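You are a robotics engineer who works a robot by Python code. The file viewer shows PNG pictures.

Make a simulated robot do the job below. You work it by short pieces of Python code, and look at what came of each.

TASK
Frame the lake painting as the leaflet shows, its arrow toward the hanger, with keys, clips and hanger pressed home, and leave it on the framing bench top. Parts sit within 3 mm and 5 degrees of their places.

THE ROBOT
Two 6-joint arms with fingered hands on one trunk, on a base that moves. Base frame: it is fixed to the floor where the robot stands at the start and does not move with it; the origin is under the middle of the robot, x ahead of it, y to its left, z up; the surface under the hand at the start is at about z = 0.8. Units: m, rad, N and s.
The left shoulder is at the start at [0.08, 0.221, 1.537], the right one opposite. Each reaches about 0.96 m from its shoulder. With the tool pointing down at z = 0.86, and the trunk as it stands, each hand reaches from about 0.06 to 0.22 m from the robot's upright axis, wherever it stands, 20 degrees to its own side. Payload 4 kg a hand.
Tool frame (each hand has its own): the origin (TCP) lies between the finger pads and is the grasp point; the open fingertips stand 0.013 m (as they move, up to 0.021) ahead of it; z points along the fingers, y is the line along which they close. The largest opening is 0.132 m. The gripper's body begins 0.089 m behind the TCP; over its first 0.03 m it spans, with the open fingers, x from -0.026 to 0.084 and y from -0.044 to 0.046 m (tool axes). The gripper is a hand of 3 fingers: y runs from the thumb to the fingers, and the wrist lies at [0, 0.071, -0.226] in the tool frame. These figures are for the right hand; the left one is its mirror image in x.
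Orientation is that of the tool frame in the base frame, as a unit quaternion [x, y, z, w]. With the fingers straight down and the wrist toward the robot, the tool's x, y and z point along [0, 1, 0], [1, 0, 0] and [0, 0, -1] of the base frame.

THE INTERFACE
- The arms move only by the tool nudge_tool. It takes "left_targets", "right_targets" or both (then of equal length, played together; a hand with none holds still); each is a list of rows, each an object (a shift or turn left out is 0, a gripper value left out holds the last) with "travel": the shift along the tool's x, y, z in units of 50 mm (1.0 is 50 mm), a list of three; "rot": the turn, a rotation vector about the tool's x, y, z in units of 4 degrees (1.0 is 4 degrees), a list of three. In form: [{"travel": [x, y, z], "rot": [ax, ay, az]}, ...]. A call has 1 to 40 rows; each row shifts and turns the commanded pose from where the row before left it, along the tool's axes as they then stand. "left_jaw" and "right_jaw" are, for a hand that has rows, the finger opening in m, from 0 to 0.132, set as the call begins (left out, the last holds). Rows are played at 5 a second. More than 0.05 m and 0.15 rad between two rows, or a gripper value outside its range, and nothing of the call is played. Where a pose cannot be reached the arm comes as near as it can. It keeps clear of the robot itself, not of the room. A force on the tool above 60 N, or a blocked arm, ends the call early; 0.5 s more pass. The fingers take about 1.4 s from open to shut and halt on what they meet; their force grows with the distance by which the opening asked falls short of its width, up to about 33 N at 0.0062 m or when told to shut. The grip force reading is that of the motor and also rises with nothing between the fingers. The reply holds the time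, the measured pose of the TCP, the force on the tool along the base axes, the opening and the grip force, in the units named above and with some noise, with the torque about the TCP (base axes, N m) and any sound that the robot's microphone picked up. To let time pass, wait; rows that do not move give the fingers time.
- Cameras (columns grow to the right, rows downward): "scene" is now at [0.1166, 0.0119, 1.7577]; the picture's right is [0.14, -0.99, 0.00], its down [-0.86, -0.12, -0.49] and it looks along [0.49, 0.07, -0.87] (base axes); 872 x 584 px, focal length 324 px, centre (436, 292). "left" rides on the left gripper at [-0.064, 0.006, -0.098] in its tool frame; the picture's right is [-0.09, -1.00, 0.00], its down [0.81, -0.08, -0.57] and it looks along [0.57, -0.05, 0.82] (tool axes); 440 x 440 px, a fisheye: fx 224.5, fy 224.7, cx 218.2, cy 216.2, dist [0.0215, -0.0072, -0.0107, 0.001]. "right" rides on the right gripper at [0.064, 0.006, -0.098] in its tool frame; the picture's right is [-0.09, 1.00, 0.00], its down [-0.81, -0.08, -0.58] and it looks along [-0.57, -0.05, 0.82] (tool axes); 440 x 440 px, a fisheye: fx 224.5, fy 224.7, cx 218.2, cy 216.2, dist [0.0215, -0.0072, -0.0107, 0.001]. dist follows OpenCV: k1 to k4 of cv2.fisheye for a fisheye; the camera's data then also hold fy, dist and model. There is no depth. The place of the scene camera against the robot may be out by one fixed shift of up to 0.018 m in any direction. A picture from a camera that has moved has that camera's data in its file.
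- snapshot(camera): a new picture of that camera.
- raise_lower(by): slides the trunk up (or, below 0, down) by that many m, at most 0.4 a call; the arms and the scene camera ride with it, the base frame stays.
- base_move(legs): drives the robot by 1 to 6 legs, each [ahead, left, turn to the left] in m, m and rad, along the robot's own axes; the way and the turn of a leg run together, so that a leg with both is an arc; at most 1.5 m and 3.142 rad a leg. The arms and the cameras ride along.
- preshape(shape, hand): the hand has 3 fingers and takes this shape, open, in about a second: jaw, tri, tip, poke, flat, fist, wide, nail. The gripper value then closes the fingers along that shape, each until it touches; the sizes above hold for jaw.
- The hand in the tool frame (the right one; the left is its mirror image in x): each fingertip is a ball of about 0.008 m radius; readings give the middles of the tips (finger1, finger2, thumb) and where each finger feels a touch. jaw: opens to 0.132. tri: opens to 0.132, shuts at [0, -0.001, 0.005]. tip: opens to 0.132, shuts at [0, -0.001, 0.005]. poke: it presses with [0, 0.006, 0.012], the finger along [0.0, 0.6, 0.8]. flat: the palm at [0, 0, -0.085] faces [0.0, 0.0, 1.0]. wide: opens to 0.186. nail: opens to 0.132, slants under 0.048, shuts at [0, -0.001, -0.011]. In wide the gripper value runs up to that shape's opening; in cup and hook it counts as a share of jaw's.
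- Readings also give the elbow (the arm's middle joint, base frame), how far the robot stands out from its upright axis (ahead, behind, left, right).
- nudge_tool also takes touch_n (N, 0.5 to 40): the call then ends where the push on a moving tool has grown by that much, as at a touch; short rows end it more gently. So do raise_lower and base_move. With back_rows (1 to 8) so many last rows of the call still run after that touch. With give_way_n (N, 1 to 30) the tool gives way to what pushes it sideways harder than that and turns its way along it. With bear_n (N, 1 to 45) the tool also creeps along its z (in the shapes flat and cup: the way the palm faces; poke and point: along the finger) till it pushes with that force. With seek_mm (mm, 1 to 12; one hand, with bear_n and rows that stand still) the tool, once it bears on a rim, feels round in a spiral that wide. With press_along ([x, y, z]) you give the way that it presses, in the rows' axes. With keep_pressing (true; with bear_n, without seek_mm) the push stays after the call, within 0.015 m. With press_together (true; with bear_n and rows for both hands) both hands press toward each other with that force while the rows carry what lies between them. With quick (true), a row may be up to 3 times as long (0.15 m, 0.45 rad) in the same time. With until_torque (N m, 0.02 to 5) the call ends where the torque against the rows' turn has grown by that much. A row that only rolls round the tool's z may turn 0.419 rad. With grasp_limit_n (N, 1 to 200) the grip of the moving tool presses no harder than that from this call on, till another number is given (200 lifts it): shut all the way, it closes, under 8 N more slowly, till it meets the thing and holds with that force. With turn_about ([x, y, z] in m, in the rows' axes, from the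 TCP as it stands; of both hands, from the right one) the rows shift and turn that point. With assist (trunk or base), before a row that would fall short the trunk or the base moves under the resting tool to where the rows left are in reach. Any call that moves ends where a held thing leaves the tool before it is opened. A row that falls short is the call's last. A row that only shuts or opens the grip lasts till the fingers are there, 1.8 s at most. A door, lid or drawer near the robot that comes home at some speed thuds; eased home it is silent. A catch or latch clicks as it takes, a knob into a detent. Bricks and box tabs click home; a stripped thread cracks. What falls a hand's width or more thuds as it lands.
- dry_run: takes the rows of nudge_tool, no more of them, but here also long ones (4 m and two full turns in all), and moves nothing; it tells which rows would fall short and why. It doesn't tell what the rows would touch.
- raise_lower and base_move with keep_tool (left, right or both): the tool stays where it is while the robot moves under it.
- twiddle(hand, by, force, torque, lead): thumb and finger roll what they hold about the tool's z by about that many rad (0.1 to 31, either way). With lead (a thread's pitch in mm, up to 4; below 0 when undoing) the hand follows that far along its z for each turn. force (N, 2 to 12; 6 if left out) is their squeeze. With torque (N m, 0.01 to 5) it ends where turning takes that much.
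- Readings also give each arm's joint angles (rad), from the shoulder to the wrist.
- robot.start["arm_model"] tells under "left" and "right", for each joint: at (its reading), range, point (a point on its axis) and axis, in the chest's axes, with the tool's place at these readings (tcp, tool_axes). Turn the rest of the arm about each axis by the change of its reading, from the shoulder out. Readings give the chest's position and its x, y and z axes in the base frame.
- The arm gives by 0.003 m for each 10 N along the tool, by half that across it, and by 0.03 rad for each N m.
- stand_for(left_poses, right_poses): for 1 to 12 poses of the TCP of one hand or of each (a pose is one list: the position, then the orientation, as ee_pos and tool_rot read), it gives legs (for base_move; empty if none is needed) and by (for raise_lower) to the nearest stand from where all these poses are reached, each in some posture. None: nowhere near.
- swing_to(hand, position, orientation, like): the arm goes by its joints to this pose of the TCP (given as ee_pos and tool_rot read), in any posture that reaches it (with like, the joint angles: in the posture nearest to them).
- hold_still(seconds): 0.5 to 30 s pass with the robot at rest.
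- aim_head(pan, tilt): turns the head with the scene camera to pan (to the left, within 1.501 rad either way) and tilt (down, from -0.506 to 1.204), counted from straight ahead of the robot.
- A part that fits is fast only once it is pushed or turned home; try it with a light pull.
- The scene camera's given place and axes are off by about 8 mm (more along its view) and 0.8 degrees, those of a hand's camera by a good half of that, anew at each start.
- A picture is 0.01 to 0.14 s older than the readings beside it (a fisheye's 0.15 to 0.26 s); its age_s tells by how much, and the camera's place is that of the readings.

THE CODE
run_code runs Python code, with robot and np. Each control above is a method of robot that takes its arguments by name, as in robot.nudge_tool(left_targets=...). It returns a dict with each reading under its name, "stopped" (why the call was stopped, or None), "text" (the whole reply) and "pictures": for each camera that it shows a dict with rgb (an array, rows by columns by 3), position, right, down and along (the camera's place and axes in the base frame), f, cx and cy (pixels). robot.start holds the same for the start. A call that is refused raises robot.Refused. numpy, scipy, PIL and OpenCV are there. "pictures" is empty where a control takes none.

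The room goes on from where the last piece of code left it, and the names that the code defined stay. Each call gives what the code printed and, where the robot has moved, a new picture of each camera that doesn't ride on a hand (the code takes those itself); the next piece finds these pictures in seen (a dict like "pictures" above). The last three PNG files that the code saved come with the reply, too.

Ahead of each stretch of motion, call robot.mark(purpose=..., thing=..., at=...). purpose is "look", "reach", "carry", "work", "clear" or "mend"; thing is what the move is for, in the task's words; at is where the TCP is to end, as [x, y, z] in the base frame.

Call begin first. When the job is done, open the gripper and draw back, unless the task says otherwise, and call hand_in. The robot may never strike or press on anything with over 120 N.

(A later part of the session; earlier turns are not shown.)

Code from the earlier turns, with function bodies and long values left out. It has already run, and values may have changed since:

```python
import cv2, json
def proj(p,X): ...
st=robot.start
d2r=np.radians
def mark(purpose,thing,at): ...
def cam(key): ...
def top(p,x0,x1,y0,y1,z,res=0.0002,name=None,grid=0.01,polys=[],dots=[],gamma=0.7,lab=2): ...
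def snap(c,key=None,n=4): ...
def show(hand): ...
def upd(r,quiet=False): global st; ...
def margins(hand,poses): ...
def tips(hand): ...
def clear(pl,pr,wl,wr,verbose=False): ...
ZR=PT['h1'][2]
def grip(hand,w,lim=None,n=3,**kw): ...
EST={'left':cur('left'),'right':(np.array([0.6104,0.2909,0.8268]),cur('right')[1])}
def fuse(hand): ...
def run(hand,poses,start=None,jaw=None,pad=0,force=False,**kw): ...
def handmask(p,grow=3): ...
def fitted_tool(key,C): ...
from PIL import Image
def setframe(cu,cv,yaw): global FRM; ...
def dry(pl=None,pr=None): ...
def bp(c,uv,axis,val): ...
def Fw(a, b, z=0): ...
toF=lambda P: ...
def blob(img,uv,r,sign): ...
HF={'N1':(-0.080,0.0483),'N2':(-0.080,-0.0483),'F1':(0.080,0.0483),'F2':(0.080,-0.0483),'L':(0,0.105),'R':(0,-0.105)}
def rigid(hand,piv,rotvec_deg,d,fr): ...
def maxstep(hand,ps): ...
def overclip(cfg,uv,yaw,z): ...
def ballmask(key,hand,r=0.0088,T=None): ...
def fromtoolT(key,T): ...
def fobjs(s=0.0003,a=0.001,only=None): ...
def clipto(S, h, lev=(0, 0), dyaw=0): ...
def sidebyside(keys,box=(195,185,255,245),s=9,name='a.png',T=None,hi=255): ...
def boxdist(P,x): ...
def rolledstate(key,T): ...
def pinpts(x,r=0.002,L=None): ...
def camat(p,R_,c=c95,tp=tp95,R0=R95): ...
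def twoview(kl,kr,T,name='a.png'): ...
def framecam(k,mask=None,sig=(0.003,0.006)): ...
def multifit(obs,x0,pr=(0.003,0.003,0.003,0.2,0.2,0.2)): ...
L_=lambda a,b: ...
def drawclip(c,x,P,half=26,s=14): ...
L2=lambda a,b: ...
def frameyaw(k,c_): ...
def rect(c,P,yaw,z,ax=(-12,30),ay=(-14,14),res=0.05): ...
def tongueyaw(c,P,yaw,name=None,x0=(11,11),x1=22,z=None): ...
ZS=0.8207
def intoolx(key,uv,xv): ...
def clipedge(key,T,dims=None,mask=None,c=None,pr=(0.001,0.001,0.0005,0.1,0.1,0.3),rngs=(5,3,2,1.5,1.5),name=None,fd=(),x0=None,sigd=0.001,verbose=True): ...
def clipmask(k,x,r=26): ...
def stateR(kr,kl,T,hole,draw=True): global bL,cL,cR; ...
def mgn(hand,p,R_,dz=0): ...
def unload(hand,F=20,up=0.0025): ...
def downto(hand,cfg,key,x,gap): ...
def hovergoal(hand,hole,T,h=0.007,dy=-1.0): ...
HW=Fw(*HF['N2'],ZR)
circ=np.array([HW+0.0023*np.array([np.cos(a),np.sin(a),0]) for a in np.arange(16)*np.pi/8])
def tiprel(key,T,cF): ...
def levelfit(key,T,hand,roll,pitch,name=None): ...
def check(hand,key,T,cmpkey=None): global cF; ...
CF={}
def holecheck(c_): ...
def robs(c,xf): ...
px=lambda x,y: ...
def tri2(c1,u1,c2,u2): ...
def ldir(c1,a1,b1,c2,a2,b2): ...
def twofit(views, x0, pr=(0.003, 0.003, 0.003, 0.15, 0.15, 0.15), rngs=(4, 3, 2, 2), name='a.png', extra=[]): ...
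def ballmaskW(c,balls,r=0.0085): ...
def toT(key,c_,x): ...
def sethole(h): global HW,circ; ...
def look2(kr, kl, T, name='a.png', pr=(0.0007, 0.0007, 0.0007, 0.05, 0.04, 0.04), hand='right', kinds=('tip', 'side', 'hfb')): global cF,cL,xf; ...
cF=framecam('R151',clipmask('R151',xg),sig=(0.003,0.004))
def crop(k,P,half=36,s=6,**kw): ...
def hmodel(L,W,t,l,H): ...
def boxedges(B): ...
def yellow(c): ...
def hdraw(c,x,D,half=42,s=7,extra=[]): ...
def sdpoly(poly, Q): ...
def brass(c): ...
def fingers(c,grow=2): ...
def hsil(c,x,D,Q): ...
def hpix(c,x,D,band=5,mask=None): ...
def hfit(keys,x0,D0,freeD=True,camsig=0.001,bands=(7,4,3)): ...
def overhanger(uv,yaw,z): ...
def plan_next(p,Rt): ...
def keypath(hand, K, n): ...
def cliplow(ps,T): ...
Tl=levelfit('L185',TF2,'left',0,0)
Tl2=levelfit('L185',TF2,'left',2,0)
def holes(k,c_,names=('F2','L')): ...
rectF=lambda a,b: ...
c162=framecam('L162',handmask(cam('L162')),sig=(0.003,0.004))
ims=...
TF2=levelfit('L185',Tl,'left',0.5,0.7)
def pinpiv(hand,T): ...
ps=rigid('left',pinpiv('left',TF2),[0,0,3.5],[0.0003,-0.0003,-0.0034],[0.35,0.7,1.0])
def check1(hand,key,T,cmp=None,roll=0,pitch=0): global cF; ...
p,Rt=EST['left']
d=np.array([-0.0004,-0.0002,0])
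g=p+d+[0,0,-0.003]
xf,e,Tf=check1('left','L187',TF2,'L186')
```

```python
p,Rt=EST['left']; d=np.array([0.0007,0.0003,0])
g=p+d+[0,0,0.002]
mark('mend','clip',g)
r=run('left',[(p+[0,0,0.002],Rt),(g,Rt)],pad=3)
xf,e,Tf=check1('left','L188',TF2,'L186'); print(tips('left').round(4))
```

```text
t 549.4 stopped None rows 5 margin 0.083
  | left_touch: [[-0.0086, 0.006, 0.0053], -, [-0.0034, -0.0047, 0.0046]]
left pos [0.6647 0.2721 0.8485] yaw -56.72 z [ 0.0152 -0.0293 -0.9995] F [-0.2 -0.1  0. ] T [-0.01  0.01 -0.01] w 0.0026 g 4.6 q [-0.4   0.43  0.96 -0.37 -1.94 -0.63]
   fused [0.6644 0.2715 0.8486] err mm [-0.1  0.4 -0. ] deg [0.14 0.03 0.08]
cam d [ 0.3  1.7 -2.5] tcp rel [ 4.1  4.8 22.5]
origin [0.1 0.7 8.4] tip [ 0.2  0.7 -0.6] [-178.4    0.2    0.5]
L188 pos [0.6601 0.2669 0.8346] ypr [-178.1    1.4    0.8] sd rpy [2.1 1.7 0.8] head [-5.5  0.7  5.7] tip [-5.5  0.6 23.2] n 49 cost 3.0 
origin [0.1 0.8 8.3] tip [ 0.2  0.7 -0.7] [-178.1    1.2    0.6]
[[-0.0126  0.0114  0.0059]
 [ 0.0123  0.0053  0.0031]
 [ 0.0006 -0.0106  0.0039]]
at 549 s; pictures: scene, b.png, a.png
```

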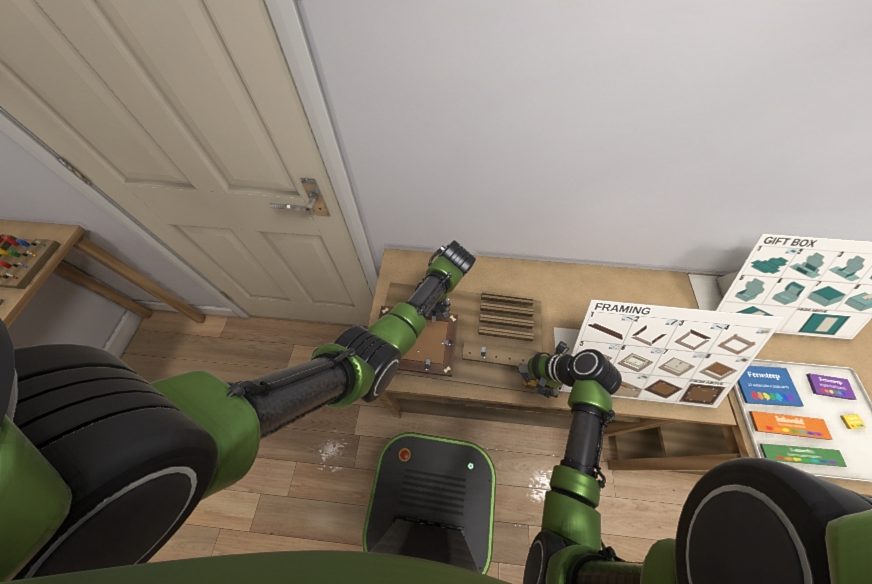

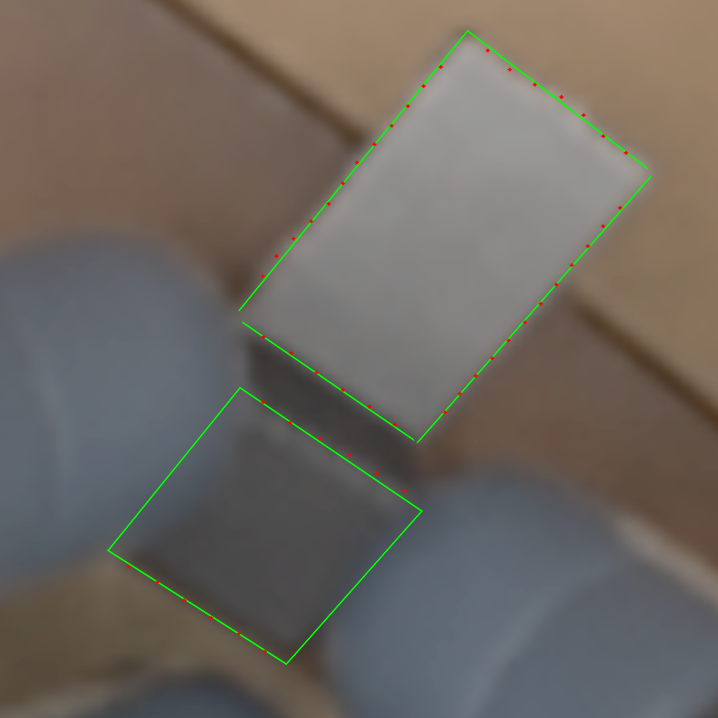

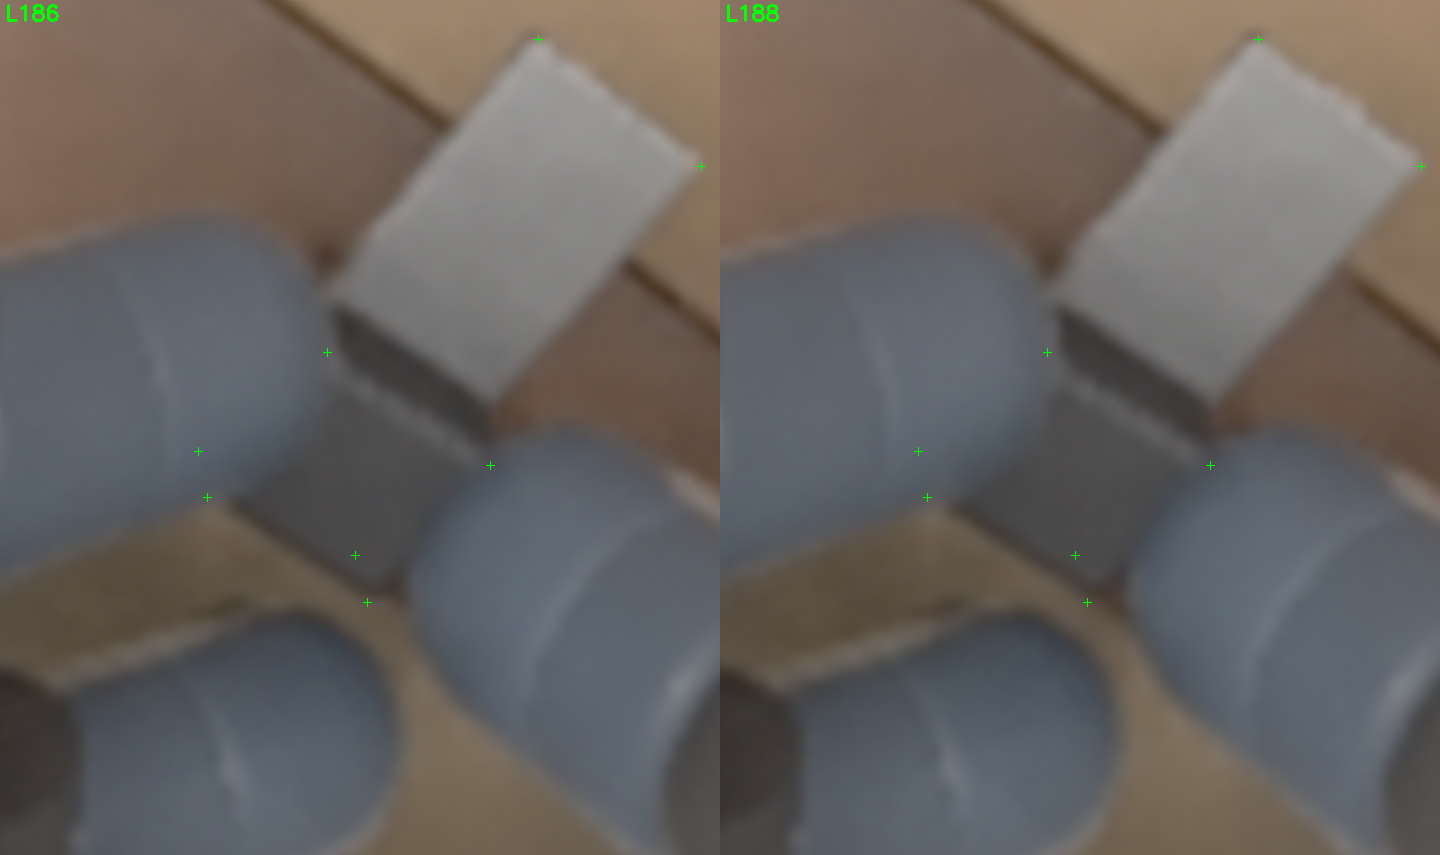

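```python
p,Rt=EST['left']; d=np.array([0.0007,-0.0001,0])
g=p+d+[0,0,-0.0026]
mark('carry','clip',g)
r=run('left',[(p+d+[0,0,-z],Rt) for z in (0.0,0.0003,0.001,0.0018,0.0026)],pad=3,touch_n=3)
xf,e,Tf=check1('left','L189',TF2,'L188'); print(tips('left').round(4))
```

```text
t 551.2 stopped None rows 8 margin 0.084
  | left_touch: [[-0.0086, 0.006, 0.0064], -, [-0.0039, -0.0049, 0.0047]]
left pos [0.6657 0.2696 0.8456] yaw -56.72 z [ 0.0152 -0.0293 -0.9995] F [ 0.4 -0.   0.7] T [-0.01 -0.01  0.01] w 0.0026 g 4.5 q [-0.4   0.44  0.94 -0.37 -1.93 -0.62]
   fused [0.6653 0.2705 0.8456] err mm [ 0.1 -0.5 -0.5] deg [-0.01  0.03 -0.  ]
cam d [ 0.5  0.4 -1.5] tcp rel [ 5.3  3.9 20.3]
origin [ 1.3 -0.2  6.2] tip [ 1.4 -0.2 -2.8] [-178.5    0.3    0.5]
L189 pos [0.6608 0.2674 0.8312] ypr [-178.2    0.7    0.4] sd rpy [2.2 1.7 0.8] head [-5.5  0.8  5.8] tip [-5.4  0.4 23.3] n 49 cost 2.8 
origin [1.3 0.  6. ] tip [ 1.4 -0.  -3. ] [-178.2    0.5    0.3]
[[-0.0126  0.0114  0.0059]
 [ 0.0123  0.0053  0.0031]
 [ 0.0006 -0.0106  0.0039]]
at 551 s; pictures: scene, b.png, a.png
```

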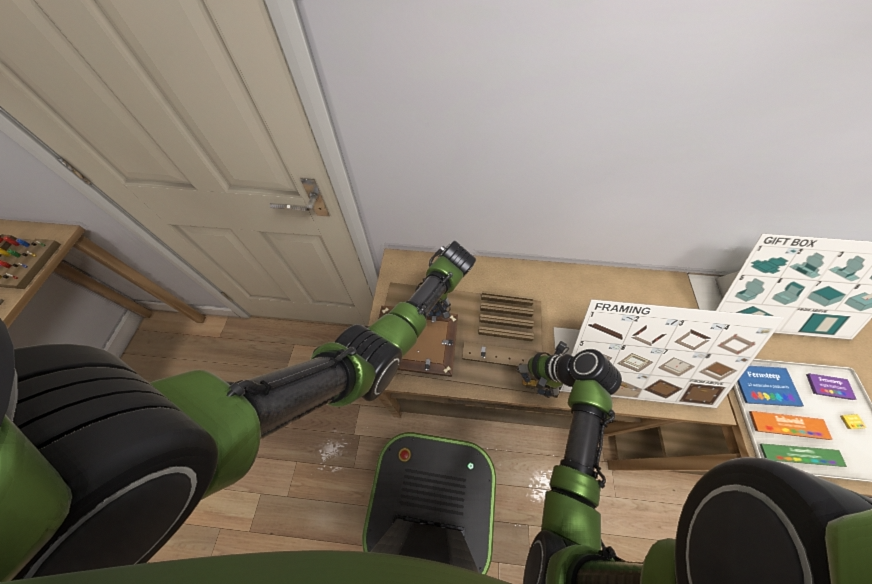

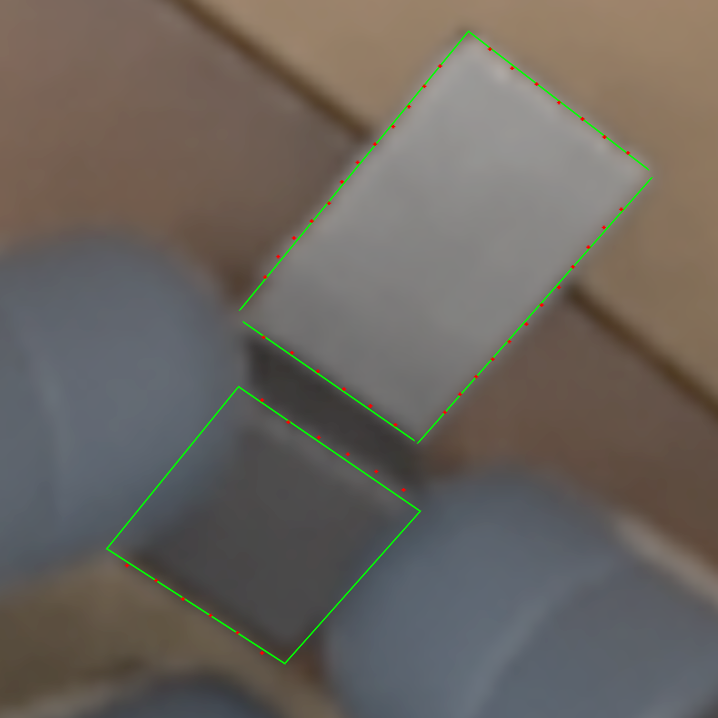

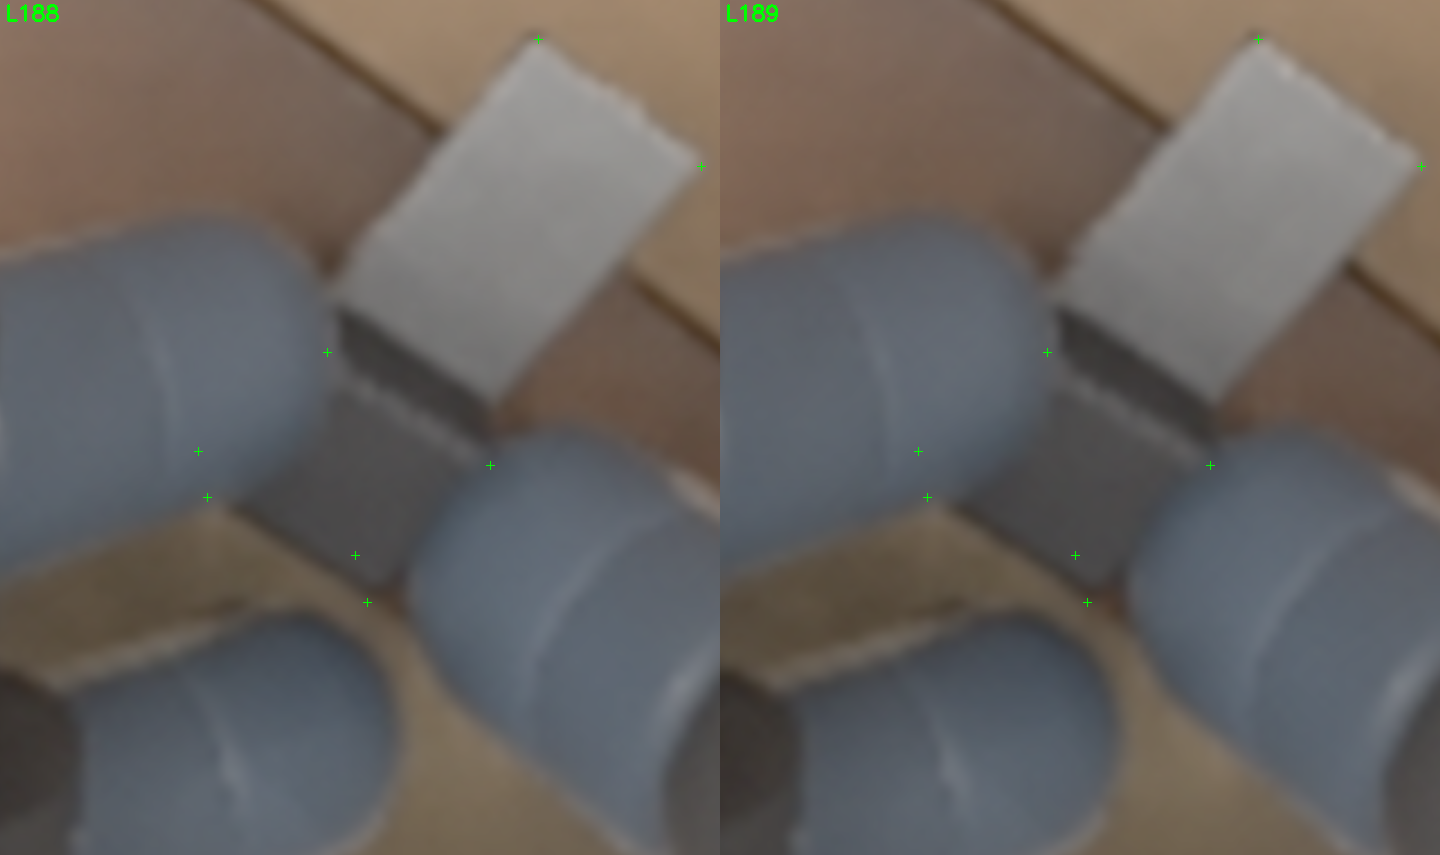

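```python
p,Rt=EST['left']; d=np.array([-0.0003,0.0002,0])
g=p+d+[0,0,-0.0044]
mark('carry','clip',g)
r=run('left',[(p+d*min(1,z/0.002)+[0,0,-z],Rt) for z in (0.001,0.0021,0.0033,0.0044)],pad=1,touch_n=3)
if not r['stopped']:
    r=run('left',[EST['left']],pad=3,grasp_limit_n=10)
xf,e,Tf=check1('left','L190',TF2,'L189'); print(tips('left').round(4))
tongueyaw(cF,HW,FRM[2]+180,z=ZR+0.0022,name='c.png')
```

```text
t 552.4 stopped None rows 5 margin 0.097
  | left_touch: [[-0.0097, 0.0058, 0.0057], -, [-0.0048, -0.0044, 0.0044]]
left pos [0.665  0.2709 0.8406] yaw -56.72 z [ 0.0152 -0.0293 -0.9995] F [-0.1  0.5  1. ] T [0.   0.01 0.04] w 0.0026 g 4.9 q [-0.4   0.44  0.92 -0.37 -1.91 -0.61]
   fused [0.6649 0.2707 0.8408] err mm [ 0.  -0.4 -0.9] deg [-0.03  0.03 -0.02]
t 553.3 stopped None rows 4 margin 0.109
  | left_touch: [[-0.0088, 0.0061, 0.0051], -, [-0.0029, -0.0046, 0.0039]]
left pos [0.665  0.2709 0.8407] yaw -56.72 z [ 0.0152 -0.0293 -0.9995] F [-0.2  0.5  0. ] T [-0.   -0.02 -0.01] w 0.0034 g 10.1 q [-0.4   0.44  0.92 -0.37 -1.91 -0.61]
   fused [0.6649 0.2707 0.8408] err mm [ 0.  -0.4 -0.8] deg [-0.   -0.01  0.  ]
cam d [ 0.1  1.2 -0.9] tcp rel [ 4.8  4.  16.3]
origin [ 0.8 -0.1  2.2] tip [ 0.8 -0.2 -6.8] [-178.5    0.3    0.5]
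L190 pos [0.6611 0.2668 0.827 ] ypr [-178.5    1.3    0.6] sd rpy [2.3 1.8 0.8] head [-5.1  0.8  5.5] tip [-5.1  0.6 23. ] n 44 cost 2.2 
origin [1.1 0.2 2.3] tip [ 1.2  0.  -6.7] [-178.5    1.1    0.5]
[[-0.0126  0.0105  0.0054]
 [ 0.0119  0.0012  0.0017]
 [ 0.0003 -0.0103  0.0035]]
edge angles 1.5 -0.7 | width 11.6 | mid at 20 mm 0.11 -> 0.3 deg
at 553 s; pictures: scene, b.png, a.png, c.png
```

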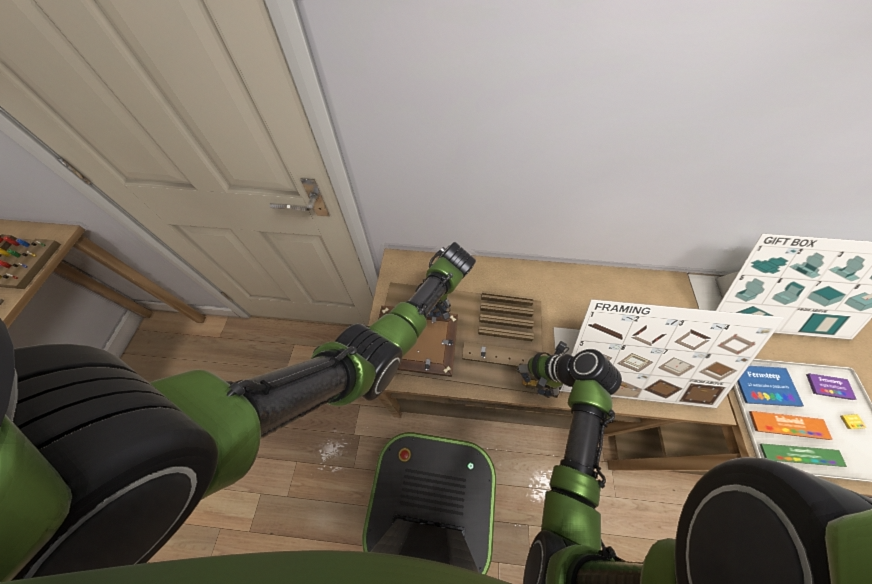

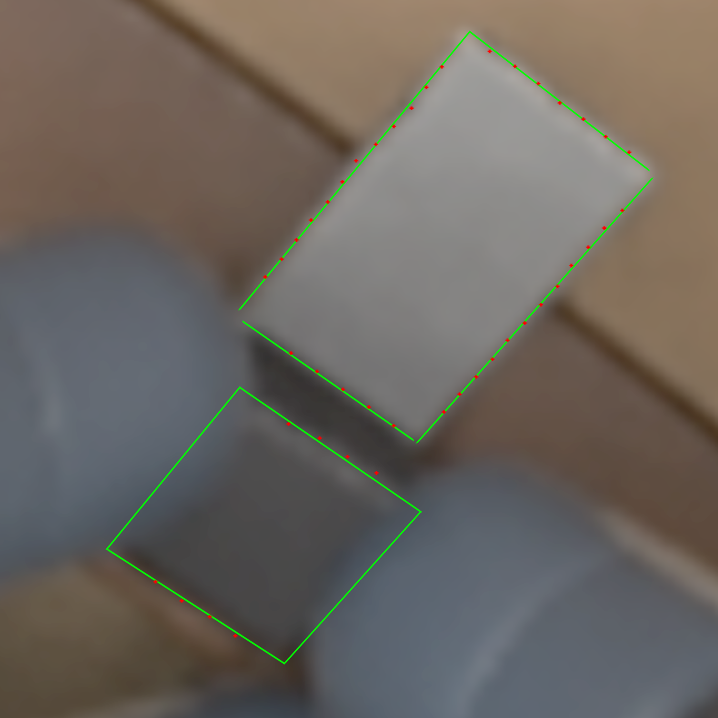

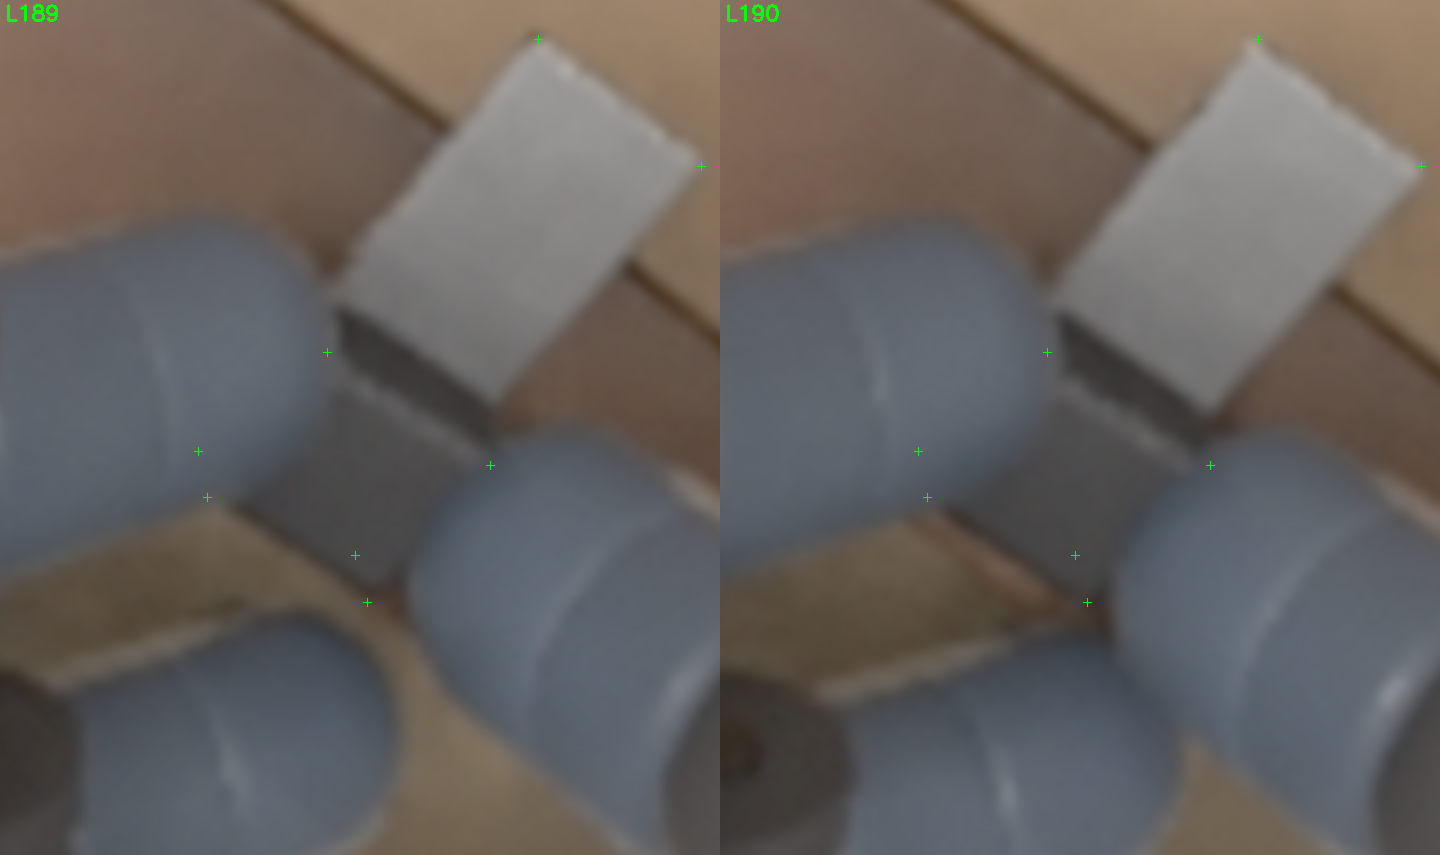

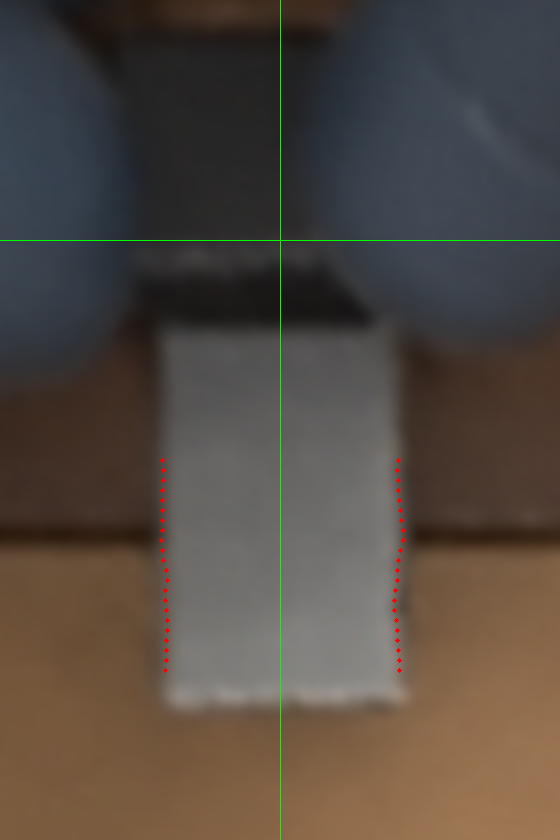

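```python
mark('work','clip',EST['left'][0]+[0,0,-0.004])
r=run('left',[EST['left']]*9,bear_n=20)
snap('left','L191',n=6); xg=np.r_[HW,np.pi+d2r(1.2),0,0]; cF=framecam('L191',clipmask('L191',xg),sig=(0.003,0.004))
tongueyaw(cF,HW,FRM[2]+180,z=ZR,name='a.png')
Tn,x_,_=clipedge('L191',None,x0=xg,c=cF,mask=ballmask('L191','left'),pr=(0.002,0.002,0.002,1e-3,1e-3,0.2),rngs=(4,3,2,1.5,1.5),name='b.png'); print(((x_[:3]-HW)*1e3).round(1))
```

```text
t 555.3 stopped None rows 9 margin 0.109
  | left_touch: [[-0.0099, 0.0078, 0.0087], -, [-0.0006, -0.0072, 0.0076]]
  | heard: snap
left pos [0.6647 0.271  0.838 ] yaw -56.72 z [ 0.0152 -0.0293 -0.9995] F [-3.4  2.9 19.9] T [0.02 0.12 0.02] w 0.0061 g 10.0 q [-0.4   0.46  0.88 -0.37 -1.89 -0.61]
   fused [0.6649 0.2713 0.8379] err mm [ 0.   0.1 -3.7] deg [ 0.01 -0.01  0.05]
edge angles 1.2 -0.5 | width 11.4 | mid at 20 mm -0.02 -> -0.0 deg
L191 pos [0.661  0.2689 0.8225] ypr [-178.1    0.     0. ] sd rpy [0.1 0.1 0.7] head [-4.8 -0.3  6.9] tip [-4.7 -0.9 24.4] n 45 cost 3.3 
[ 1.1  0.8 -1.3]
at 555 s; pictures: scene, a.png, b.png
```

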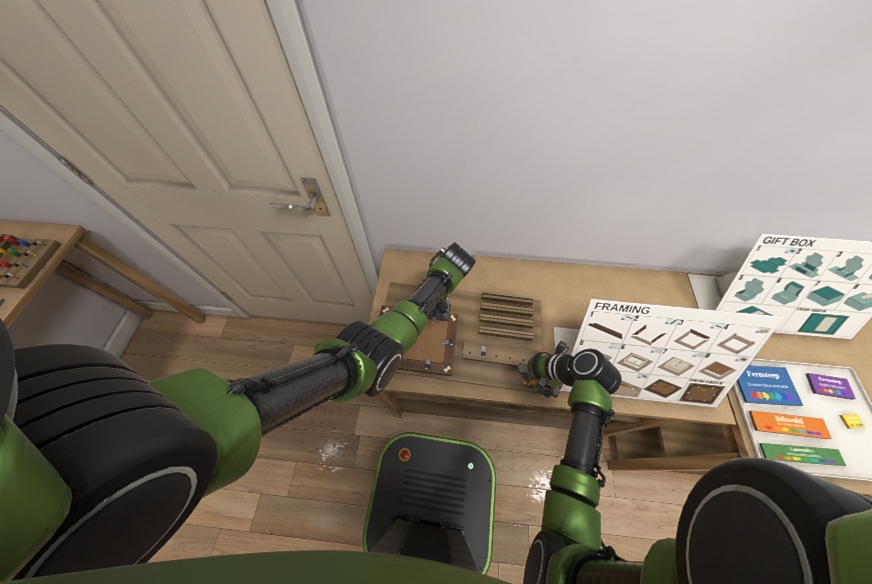

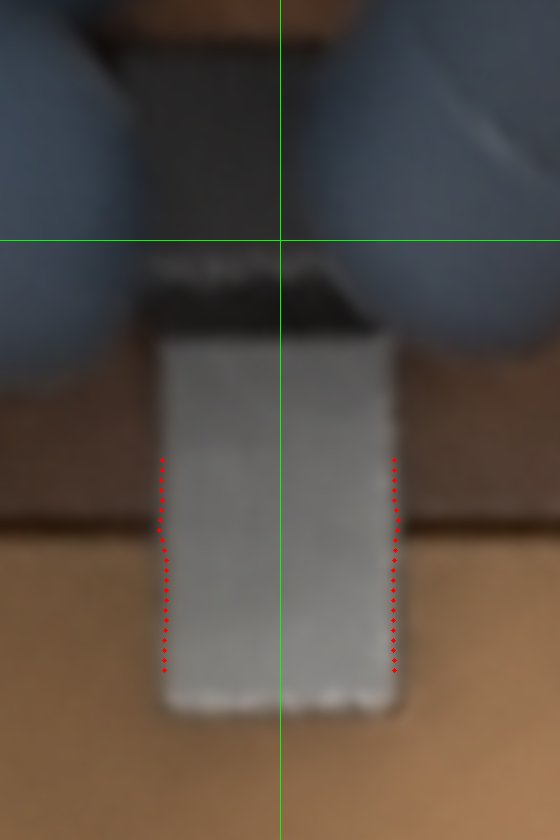

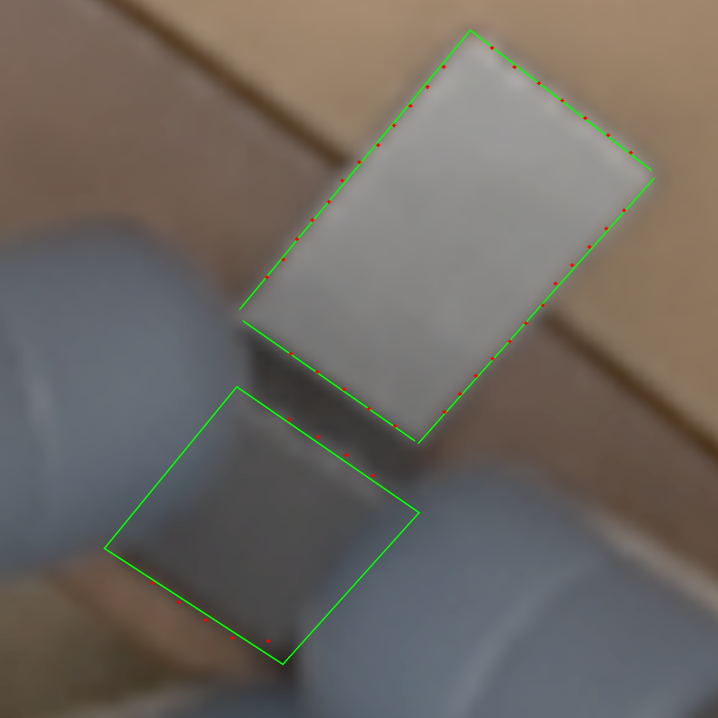

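```python
mark('clear','clip',EST['left'][0]+[0,0,0.08])
unload('left',F=15,up=0.002)
p,Rt=EST['left']
r=run('left',[(p,Rt),(p+[0,0,0.004],Rt)],jaw=0.0165)
r=upd(robot.raise_lower(by=0.076))
for h in ('left','right'): show(h); EST[h]=fuse(h); print(EST[h][0])
print(st['trunk travel left (down, up)'])
```

```text
t 556.1 stopped None rows 2 margin 0.125
  | left_touch: [[-0.0097, 0.0071, 0.0055], -, [-0.0028, -0.004, 0.0038]]
left pos [0.6645 0.2703 0.8384] yaw -56.72 z [ 0.0132 -0.0297 -0.9995] F [-0.6  0.4 -1.4] T [-0.03 -0.01 -0.04] w 0.0048 g 10.3 q [-0.4   0.45  0.9  -0.37 -1.9  -0.61]
   fused [0.6647 0.2708 0.8387] err mm [-0.2 -0.5 -1.3] deg [-0.01  0.08 -0.02]
t 557.8 stopped None rows 2 margin 0.101
left pos [0.6643 0.2711 0.8419] yaw -56.72 z [ 0.0152 -0.0293 -0.9995] F [ 0.1  0.8 -0.4] T [ 0.01 -0.    0.01] w 0.017 g 0.0 q [-0.4   0.44  0.92 -0.37 -1.92 -0.62]
   fused [0.6642 0.2711 0.8423] err mm [-0.6 -0.2 -1.6] deg [ 0.04  0.03 -0.01]
t 559.3 stopped None
left pos [0.6642 0.2709 0.918 ] yaw -56.72 z [ 0.0152 -0.0293 -0.9995] F [-0.2 -0.4  0.1] T [ 0.03 -0.   -0.01] w 0.0169 g 0.0 q [-0.4   0.44  0.93 -0.37 -1.92 -0.62]
[0.6648 0.2717 0.9181]
right pos [ 0.494  -0.0297  0.9236] yaw -113.73 z [-0.0191 -0.0321 -0.9993] F [ 0.7 -0.1  0.2] T [ 0.02  0.01 -0.02] w 0.0265 g 0.1 q [ 0.26 -0.31  1.83  0.66 -1.44  1.66]
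[ 0.494  -0.0304  0.9233]
[-0.83, 0.01]
at 559 s; pictures: scene
```

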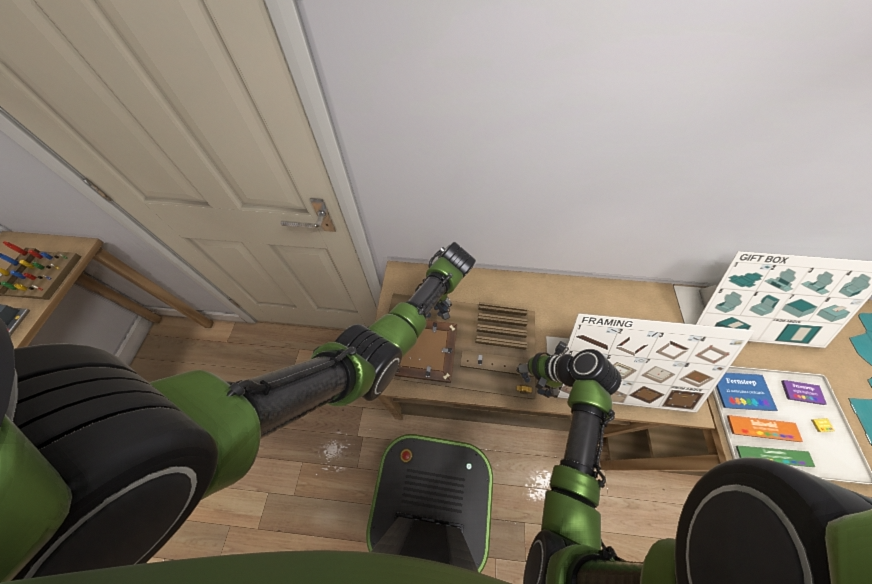

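```python
snap('left','L192',n=5)
p,Rt=EST['left']
q,Rq=overclip('left_near',(0.5640,0.1112),116.3,ZS+0.0147+0.013)
K=[[0,*p,-56.7,0],[0.15,0.648,0.262,0.905,-35,10],[0.35,0.615,0.232,0.885,3,11],[0.6,0.58,0.18,0.870,50,2],[0.85,0.560,0.122,0.861,99,0],[1,*q,116.3,0]]
ps=keypath('left',K,25); print(margins('left',ps),maxstep('left',ps)); print([float(mgn('left',*a)) for a in ps]); clear(ps,[EST['right']]*len(ps),0.017,0.026); print(dry(pl=ps))
Image.fromarray(cv2.resize(cam('L192')['rgb'],None,fx=2,fy=2,interpolation=cv2.INTER_CUBIC)).save('a.png')
```

```text
(0.105, 0.15) (0.149, np.float64(0.011))
[0.11, 0.11, 0.12, 0.12, 0.12, 0.14, 0.16, 0.18, 0.22, 0.25, 0.29, 0.33, 0.35, 0.34, 0.35, 0.36, 0.38, 0.39, 0.4, 0.41, 0.42, 0.41, 0.4, 0.39, 0.38]
clear: arms 0.040 sheetsL -0.009 sheetsR 0.088 leaflet 0.049 lowL 0.835 lowR 0.910
every row is in reach
at 559 s; pictures: scene, a.png
```

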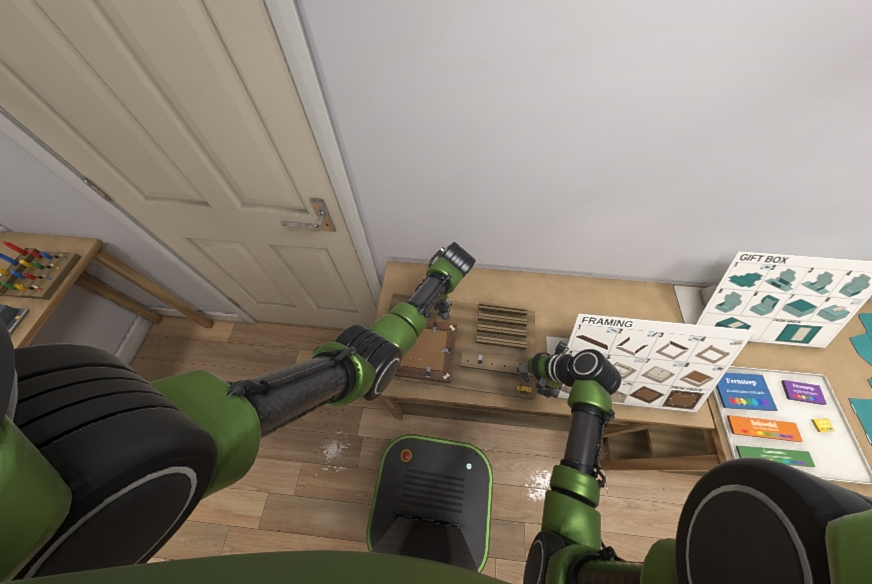

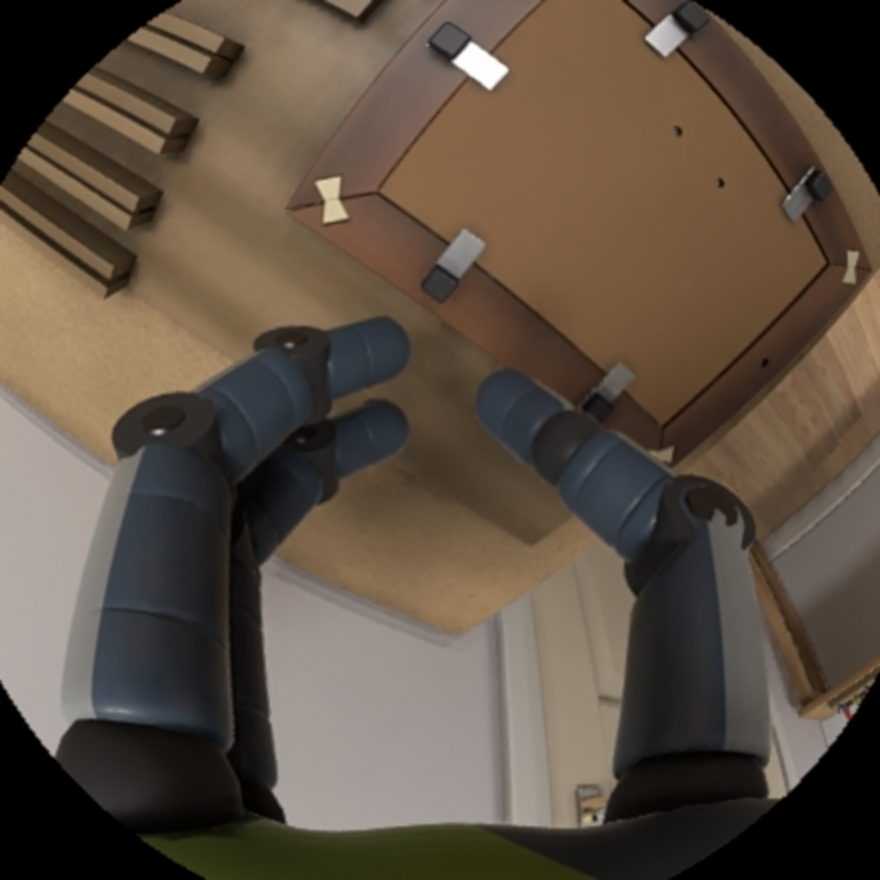

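```python
ps=keypath('left',K,26)
mark('reach','clip',q)
r=run('left',ps,pad=3)
snap('left','L193',n=6)
Tn,x,_=clipedge('L193',None,x0=np.r_[0.564,0.1112,ZS,0,0,0],mask=ballmask('L193','left'),pr=(0.003,0.003,1e-5,1e-4,1e-4,0.2),rngs=(8,6,4,3,2,1.5,1.5),name='a.png')
clipedge('L193',None,x0=x,mask=ballmask('L193','left'),pr=(0.003,0.003,0.003,1e-4,1e-4,0.2),rngs=(3,2,1.5,1.5))
```

```text
t 565.2 stopped None rows 29 margin 0.105
left pos [0.5596 0.1065 0.8479] yaw 116.17 z [-0.015   0.0279 -0.9995] F [-0.9  0.3 -0.6] T [ 0.02 -0.    0.02] w 0.0169 g 0.1 q [-0.69  0.13  1.15  0.4  -0.7   2.49]
   fused [0.5605 0.1067 0.8485] err mm [ 1.9 -1.9  0.1] deg [-0.21 -0.04 -0.05]
L193 pos [0.5637 0.11   0.8207] ypr [ 1.1  0.  -0. ] sd rpy [0.  0.  0.6] head [-3.5  1.1 19.9] tip [-3.5  0.6 37.4] n 61 cost 7.0 
L193 pos [0.5637 0.11   0.8207] ypr [ 1.2  0.  -0. ] sd rpy [0.  0.  0.6] head [-3.5  1.1 19.9] tip [-3.5  0.6 37.4] n 61 cost 6.9
at 565 s; pictures: scene, a.png
```

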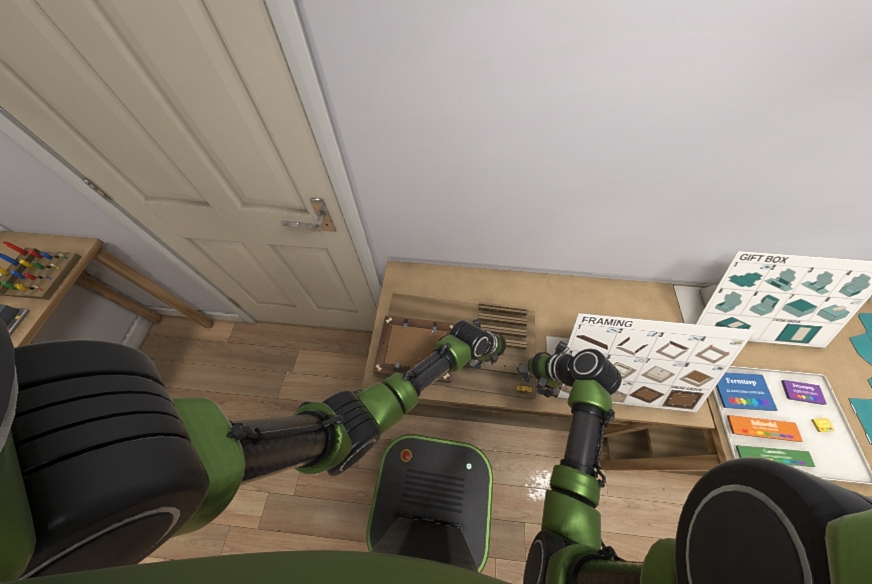

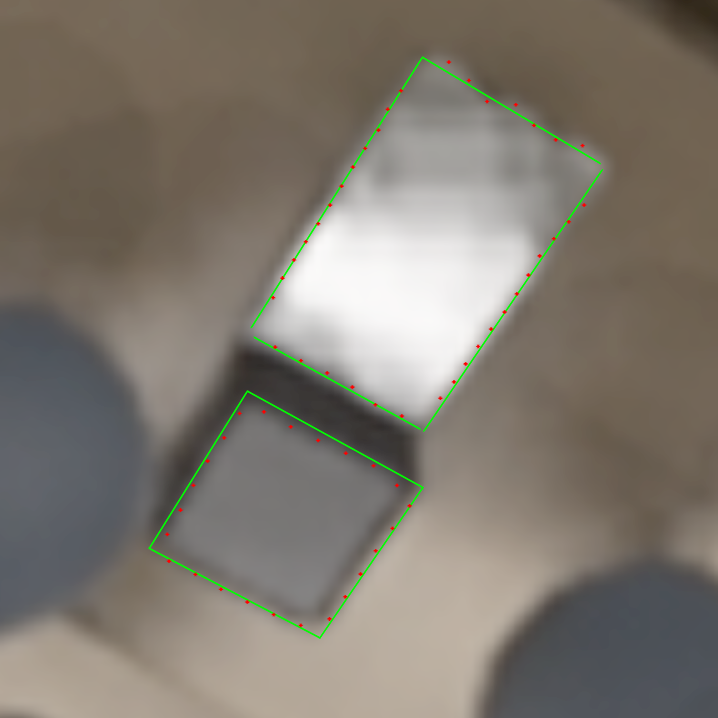

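```python
g,Rg=downto('left','left_near','L193',x,0.0012); p,Rt=EST['left']; print(g-p)
mark('reach','clip',g)
r=run('left',[(p+(g-p)*[0.8,0.8,0.25],Rg),(p+(g-p)*[1,1,0.6],Rg),(g,Rg)],pad=3,touch_n=4)
snap('left','L194',n=5)
Tn,x,_=clipedge('L194',None,x0=x,mask=ballmask('L194','left'),pr=(0.002,0.002,0.001,1e-4,1e-4,0.2),rngs=(6,4,3,2,1.5,1.5),name='a.png')
g2,_=downto('left','left_near','L194',x,0.0); print(((g2-EST['left'][0])*1e3).round(1)); print(tips('left').round(4))
```

```text
[-0.0029 -0.     -0.013 ]
t 566.6 stopped None rows 6 margin 0.33
left pos [0.5563 0.1072 0.8367] yaw 117.37 z [-0.017   0.0375 -0.9991] F [-0.4  0.3  0.3] T [-0.01  0.01 -0.02] w 0.0169 g 0.1 q [-0.7   0.15  1.09  0.39 -0.66  2.51]
   fused [0.5572 0.1073 0.836 ] err mm [0.2 0.1 0.5] deg [0.34 0.03 0.06]
L194 pos [0.5641 0.1107 0.8206] ypr [ 1.2  0.  -0. ] sd rpy [0.  0.  0.6] head [-6.8 -0.1  6.3] tip [-6.7 -0.8 23.7] n 56 cost 8.5 
[ 0.7  0.1 -0.4]
[[-0.0124  0.0168  0.0049]
 [ 0.013   0.0163  0.0047]
 [ 0.0006 -0.0168  0.0041]]
at 567 s; pictures: scene, a.png
```

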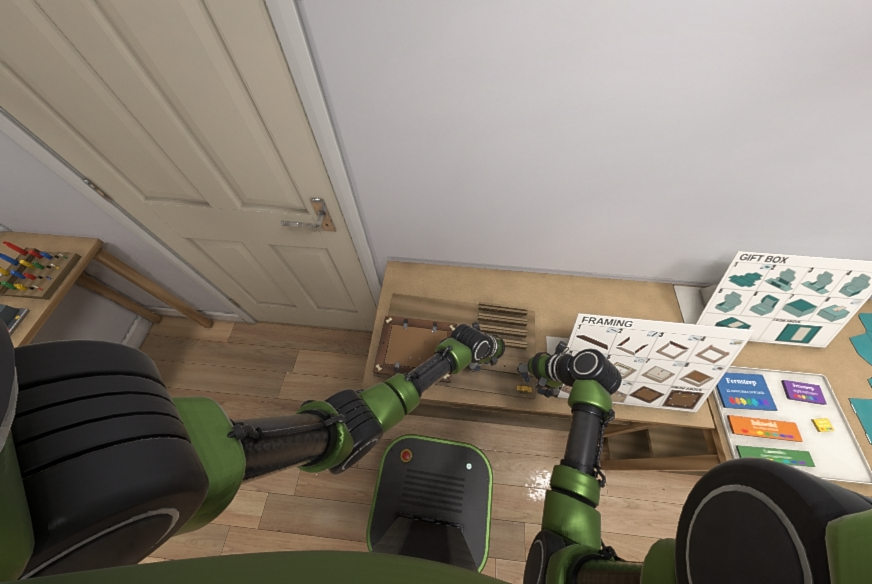

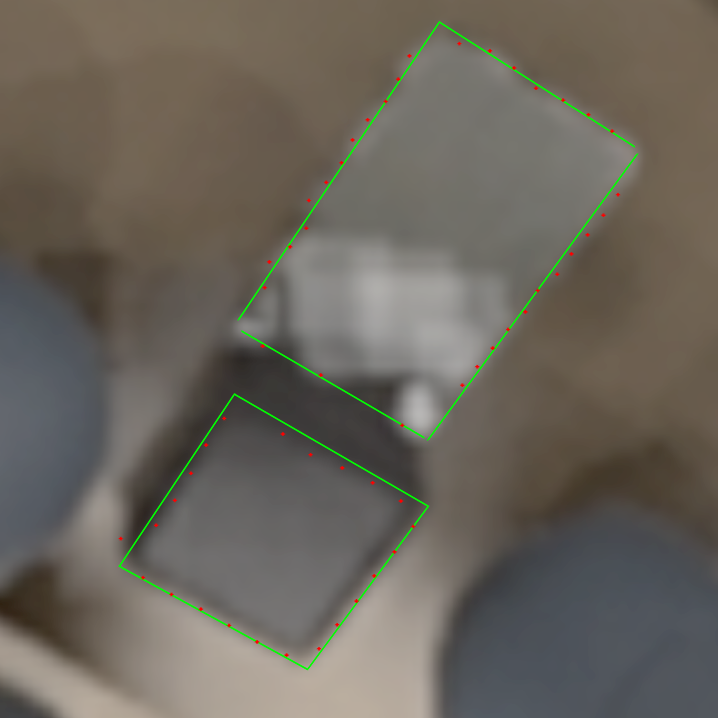

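```python
p,Rt=EST['left']
r=run('left',[(p+[0.0005,0.0001,0],Rt)]*4,bear_n=1.5)
snap('left','L195',n=5)
Tn,x,_=clipedge('L195',None,x0=x,mask=ballmask('L195','left'),pr=(0.002,0.002,0.002,1e-4,1e-4,0.2),rngs=(6,4,3,2,1.5,1.5),name='a.png')
hp=(Tn[0]+Tn[1]@[0,0,0.0085])*1e3
if abs(hp[0]+6.1)<0.9 and abs(hp[1])<1.0 and hp[2]<6.2:
    r=grip('left',0.0,lim=4.5,bear_n=1); EST['left']=fuse('left')
    snap('left','L196',n=5)
    T196,x196,_=clipedge('L196',None,x0=x,mask=ballmask('L196','left'),pr=(0.002,0.002,0.001,1e-4,1e-4,0.2),rngs=(6,4,3,2,1.5,1.5))
    p,Rt=EST['left']
    mark('carry','clip',p+[0,0,0.02])
    r=run('left',[(p+[0,0,z],Rt) for z in (0.004,0.009,0.014,0.022)],pad=3)
    snap('left','L197',n=6)
    T197,x197,_=clipedge('L197',T196,mask=ballmask('L197','left'),pr=(0.001,0.001,0.0006,0.1,0.1,0.2),rngs=(6,4,3,2,1.5,1.5),name='b.png')
    T197l=levelfit('L197',T196,'left',0,0)
    sidebyside(['L196','L197'],box=(180,135,260,230),s=9,T=T196); print(tips('left').round(4))
```

```text
t 567.8 stopped None rows 4 margin 0.327
  | left_touch: [-, -, [0.0011, -0.0172, 0.014]]
left pos [0.557  0.1063 0.8348] yaw 117.37 z [-0.0167  0.0356 -0.9992] F [-0.4 -0.3  3.4] T [-0.08 -0.02  0.04] w 0.0167 g 0.0 q [-0.7   0.15  1.08  0.39 -0.65  2.5 ]
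   fused [0.558  0.1067 0.8352] err mm [ 0.5 -0.7 -0.3] deg [-0.13 -0.08 -0.01]
L195 pos [0.564  0.1108 0.822 ] ypr [ 0.7  0.  -0. ] sd rpy [0.  0.  0.6] head [-6.   0.8  5.2] tip [-6.   0.1 22.7] n 58 cost 8.3 
t 569.3 stopped None
  | left_touch: [[-0.0076, 0.0068, 0.0042], -, [-0.0033, -0.0039, 0.0039]]
left pos [0.5576 0.107  0.8357] yaw 117.37 z [-0.017   0.0375 -0.9991] F [0.8 0.6 0.6] T [-0.03  0.   -0.03] w 0.0062 g 4.4 q [-0.7   0.15  1.09  0.39 -0.65  2.5 ]
   tips [[-0.0131, 0.0131, 0.0051], [0.012, 0.0058, 0.0039], [0.0005, -0.0099, 0.0033]]
L196 pos [0.5624 0.1116 0.8213] ypr [-1.2  0.  -0. ] sd rpy [0.  0.  0.9] head [-6.   0.8  5.4] tip [-6.   0.1 22.8] n 42 cost 7.9 
t 570.7 stopped None rows 7 margin 0.344
  | left_touch: [[-0.0084, 0.0074, 0.0051], -, [-0.0042, -0.004, 0.0035]]
left pos [0.5566 0.1081 0.8583] yaw 117.37 z [-0.017   0.0375 -0.9991] F [ 0.6 -0.8 -0.2] T [ 0.01 -0.01  0.01] w 0.0062 g 4.4 q [-0.7   0.12  1.2   0.36 -0.73  2.55]
   fused [0.5573 0.1081 0.8578] err mm [-0.2  0.6  0.4] deg [0.03 0.03 0.08]
L197 pos [0.5631 0.1117 0.8439] ypr [-0.3 -4.4 -3.1] sd rpy [3.1 2.3 1. ] head [-6.   1.5  4.9] tip [-6.2 -0.8 22.3] n 46 cost 9.7 
L197 pos [0.5627 0.1116 0.8436] ypr [-0.8 -0.  -0. ] sd rpy [0.1 0.1 0.9] head [-5.8  0.8  5.2] tip [-5.8  0.1 22.6] n 46 cost 11.1 
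[[-0.0131  0.0131  0.0051]
 [ 0.012   0.0058  0.0039]
 [ 0.0005 -0.0099  0.0033]]
at 571 s; pictures: scene, b.png, a.png
```

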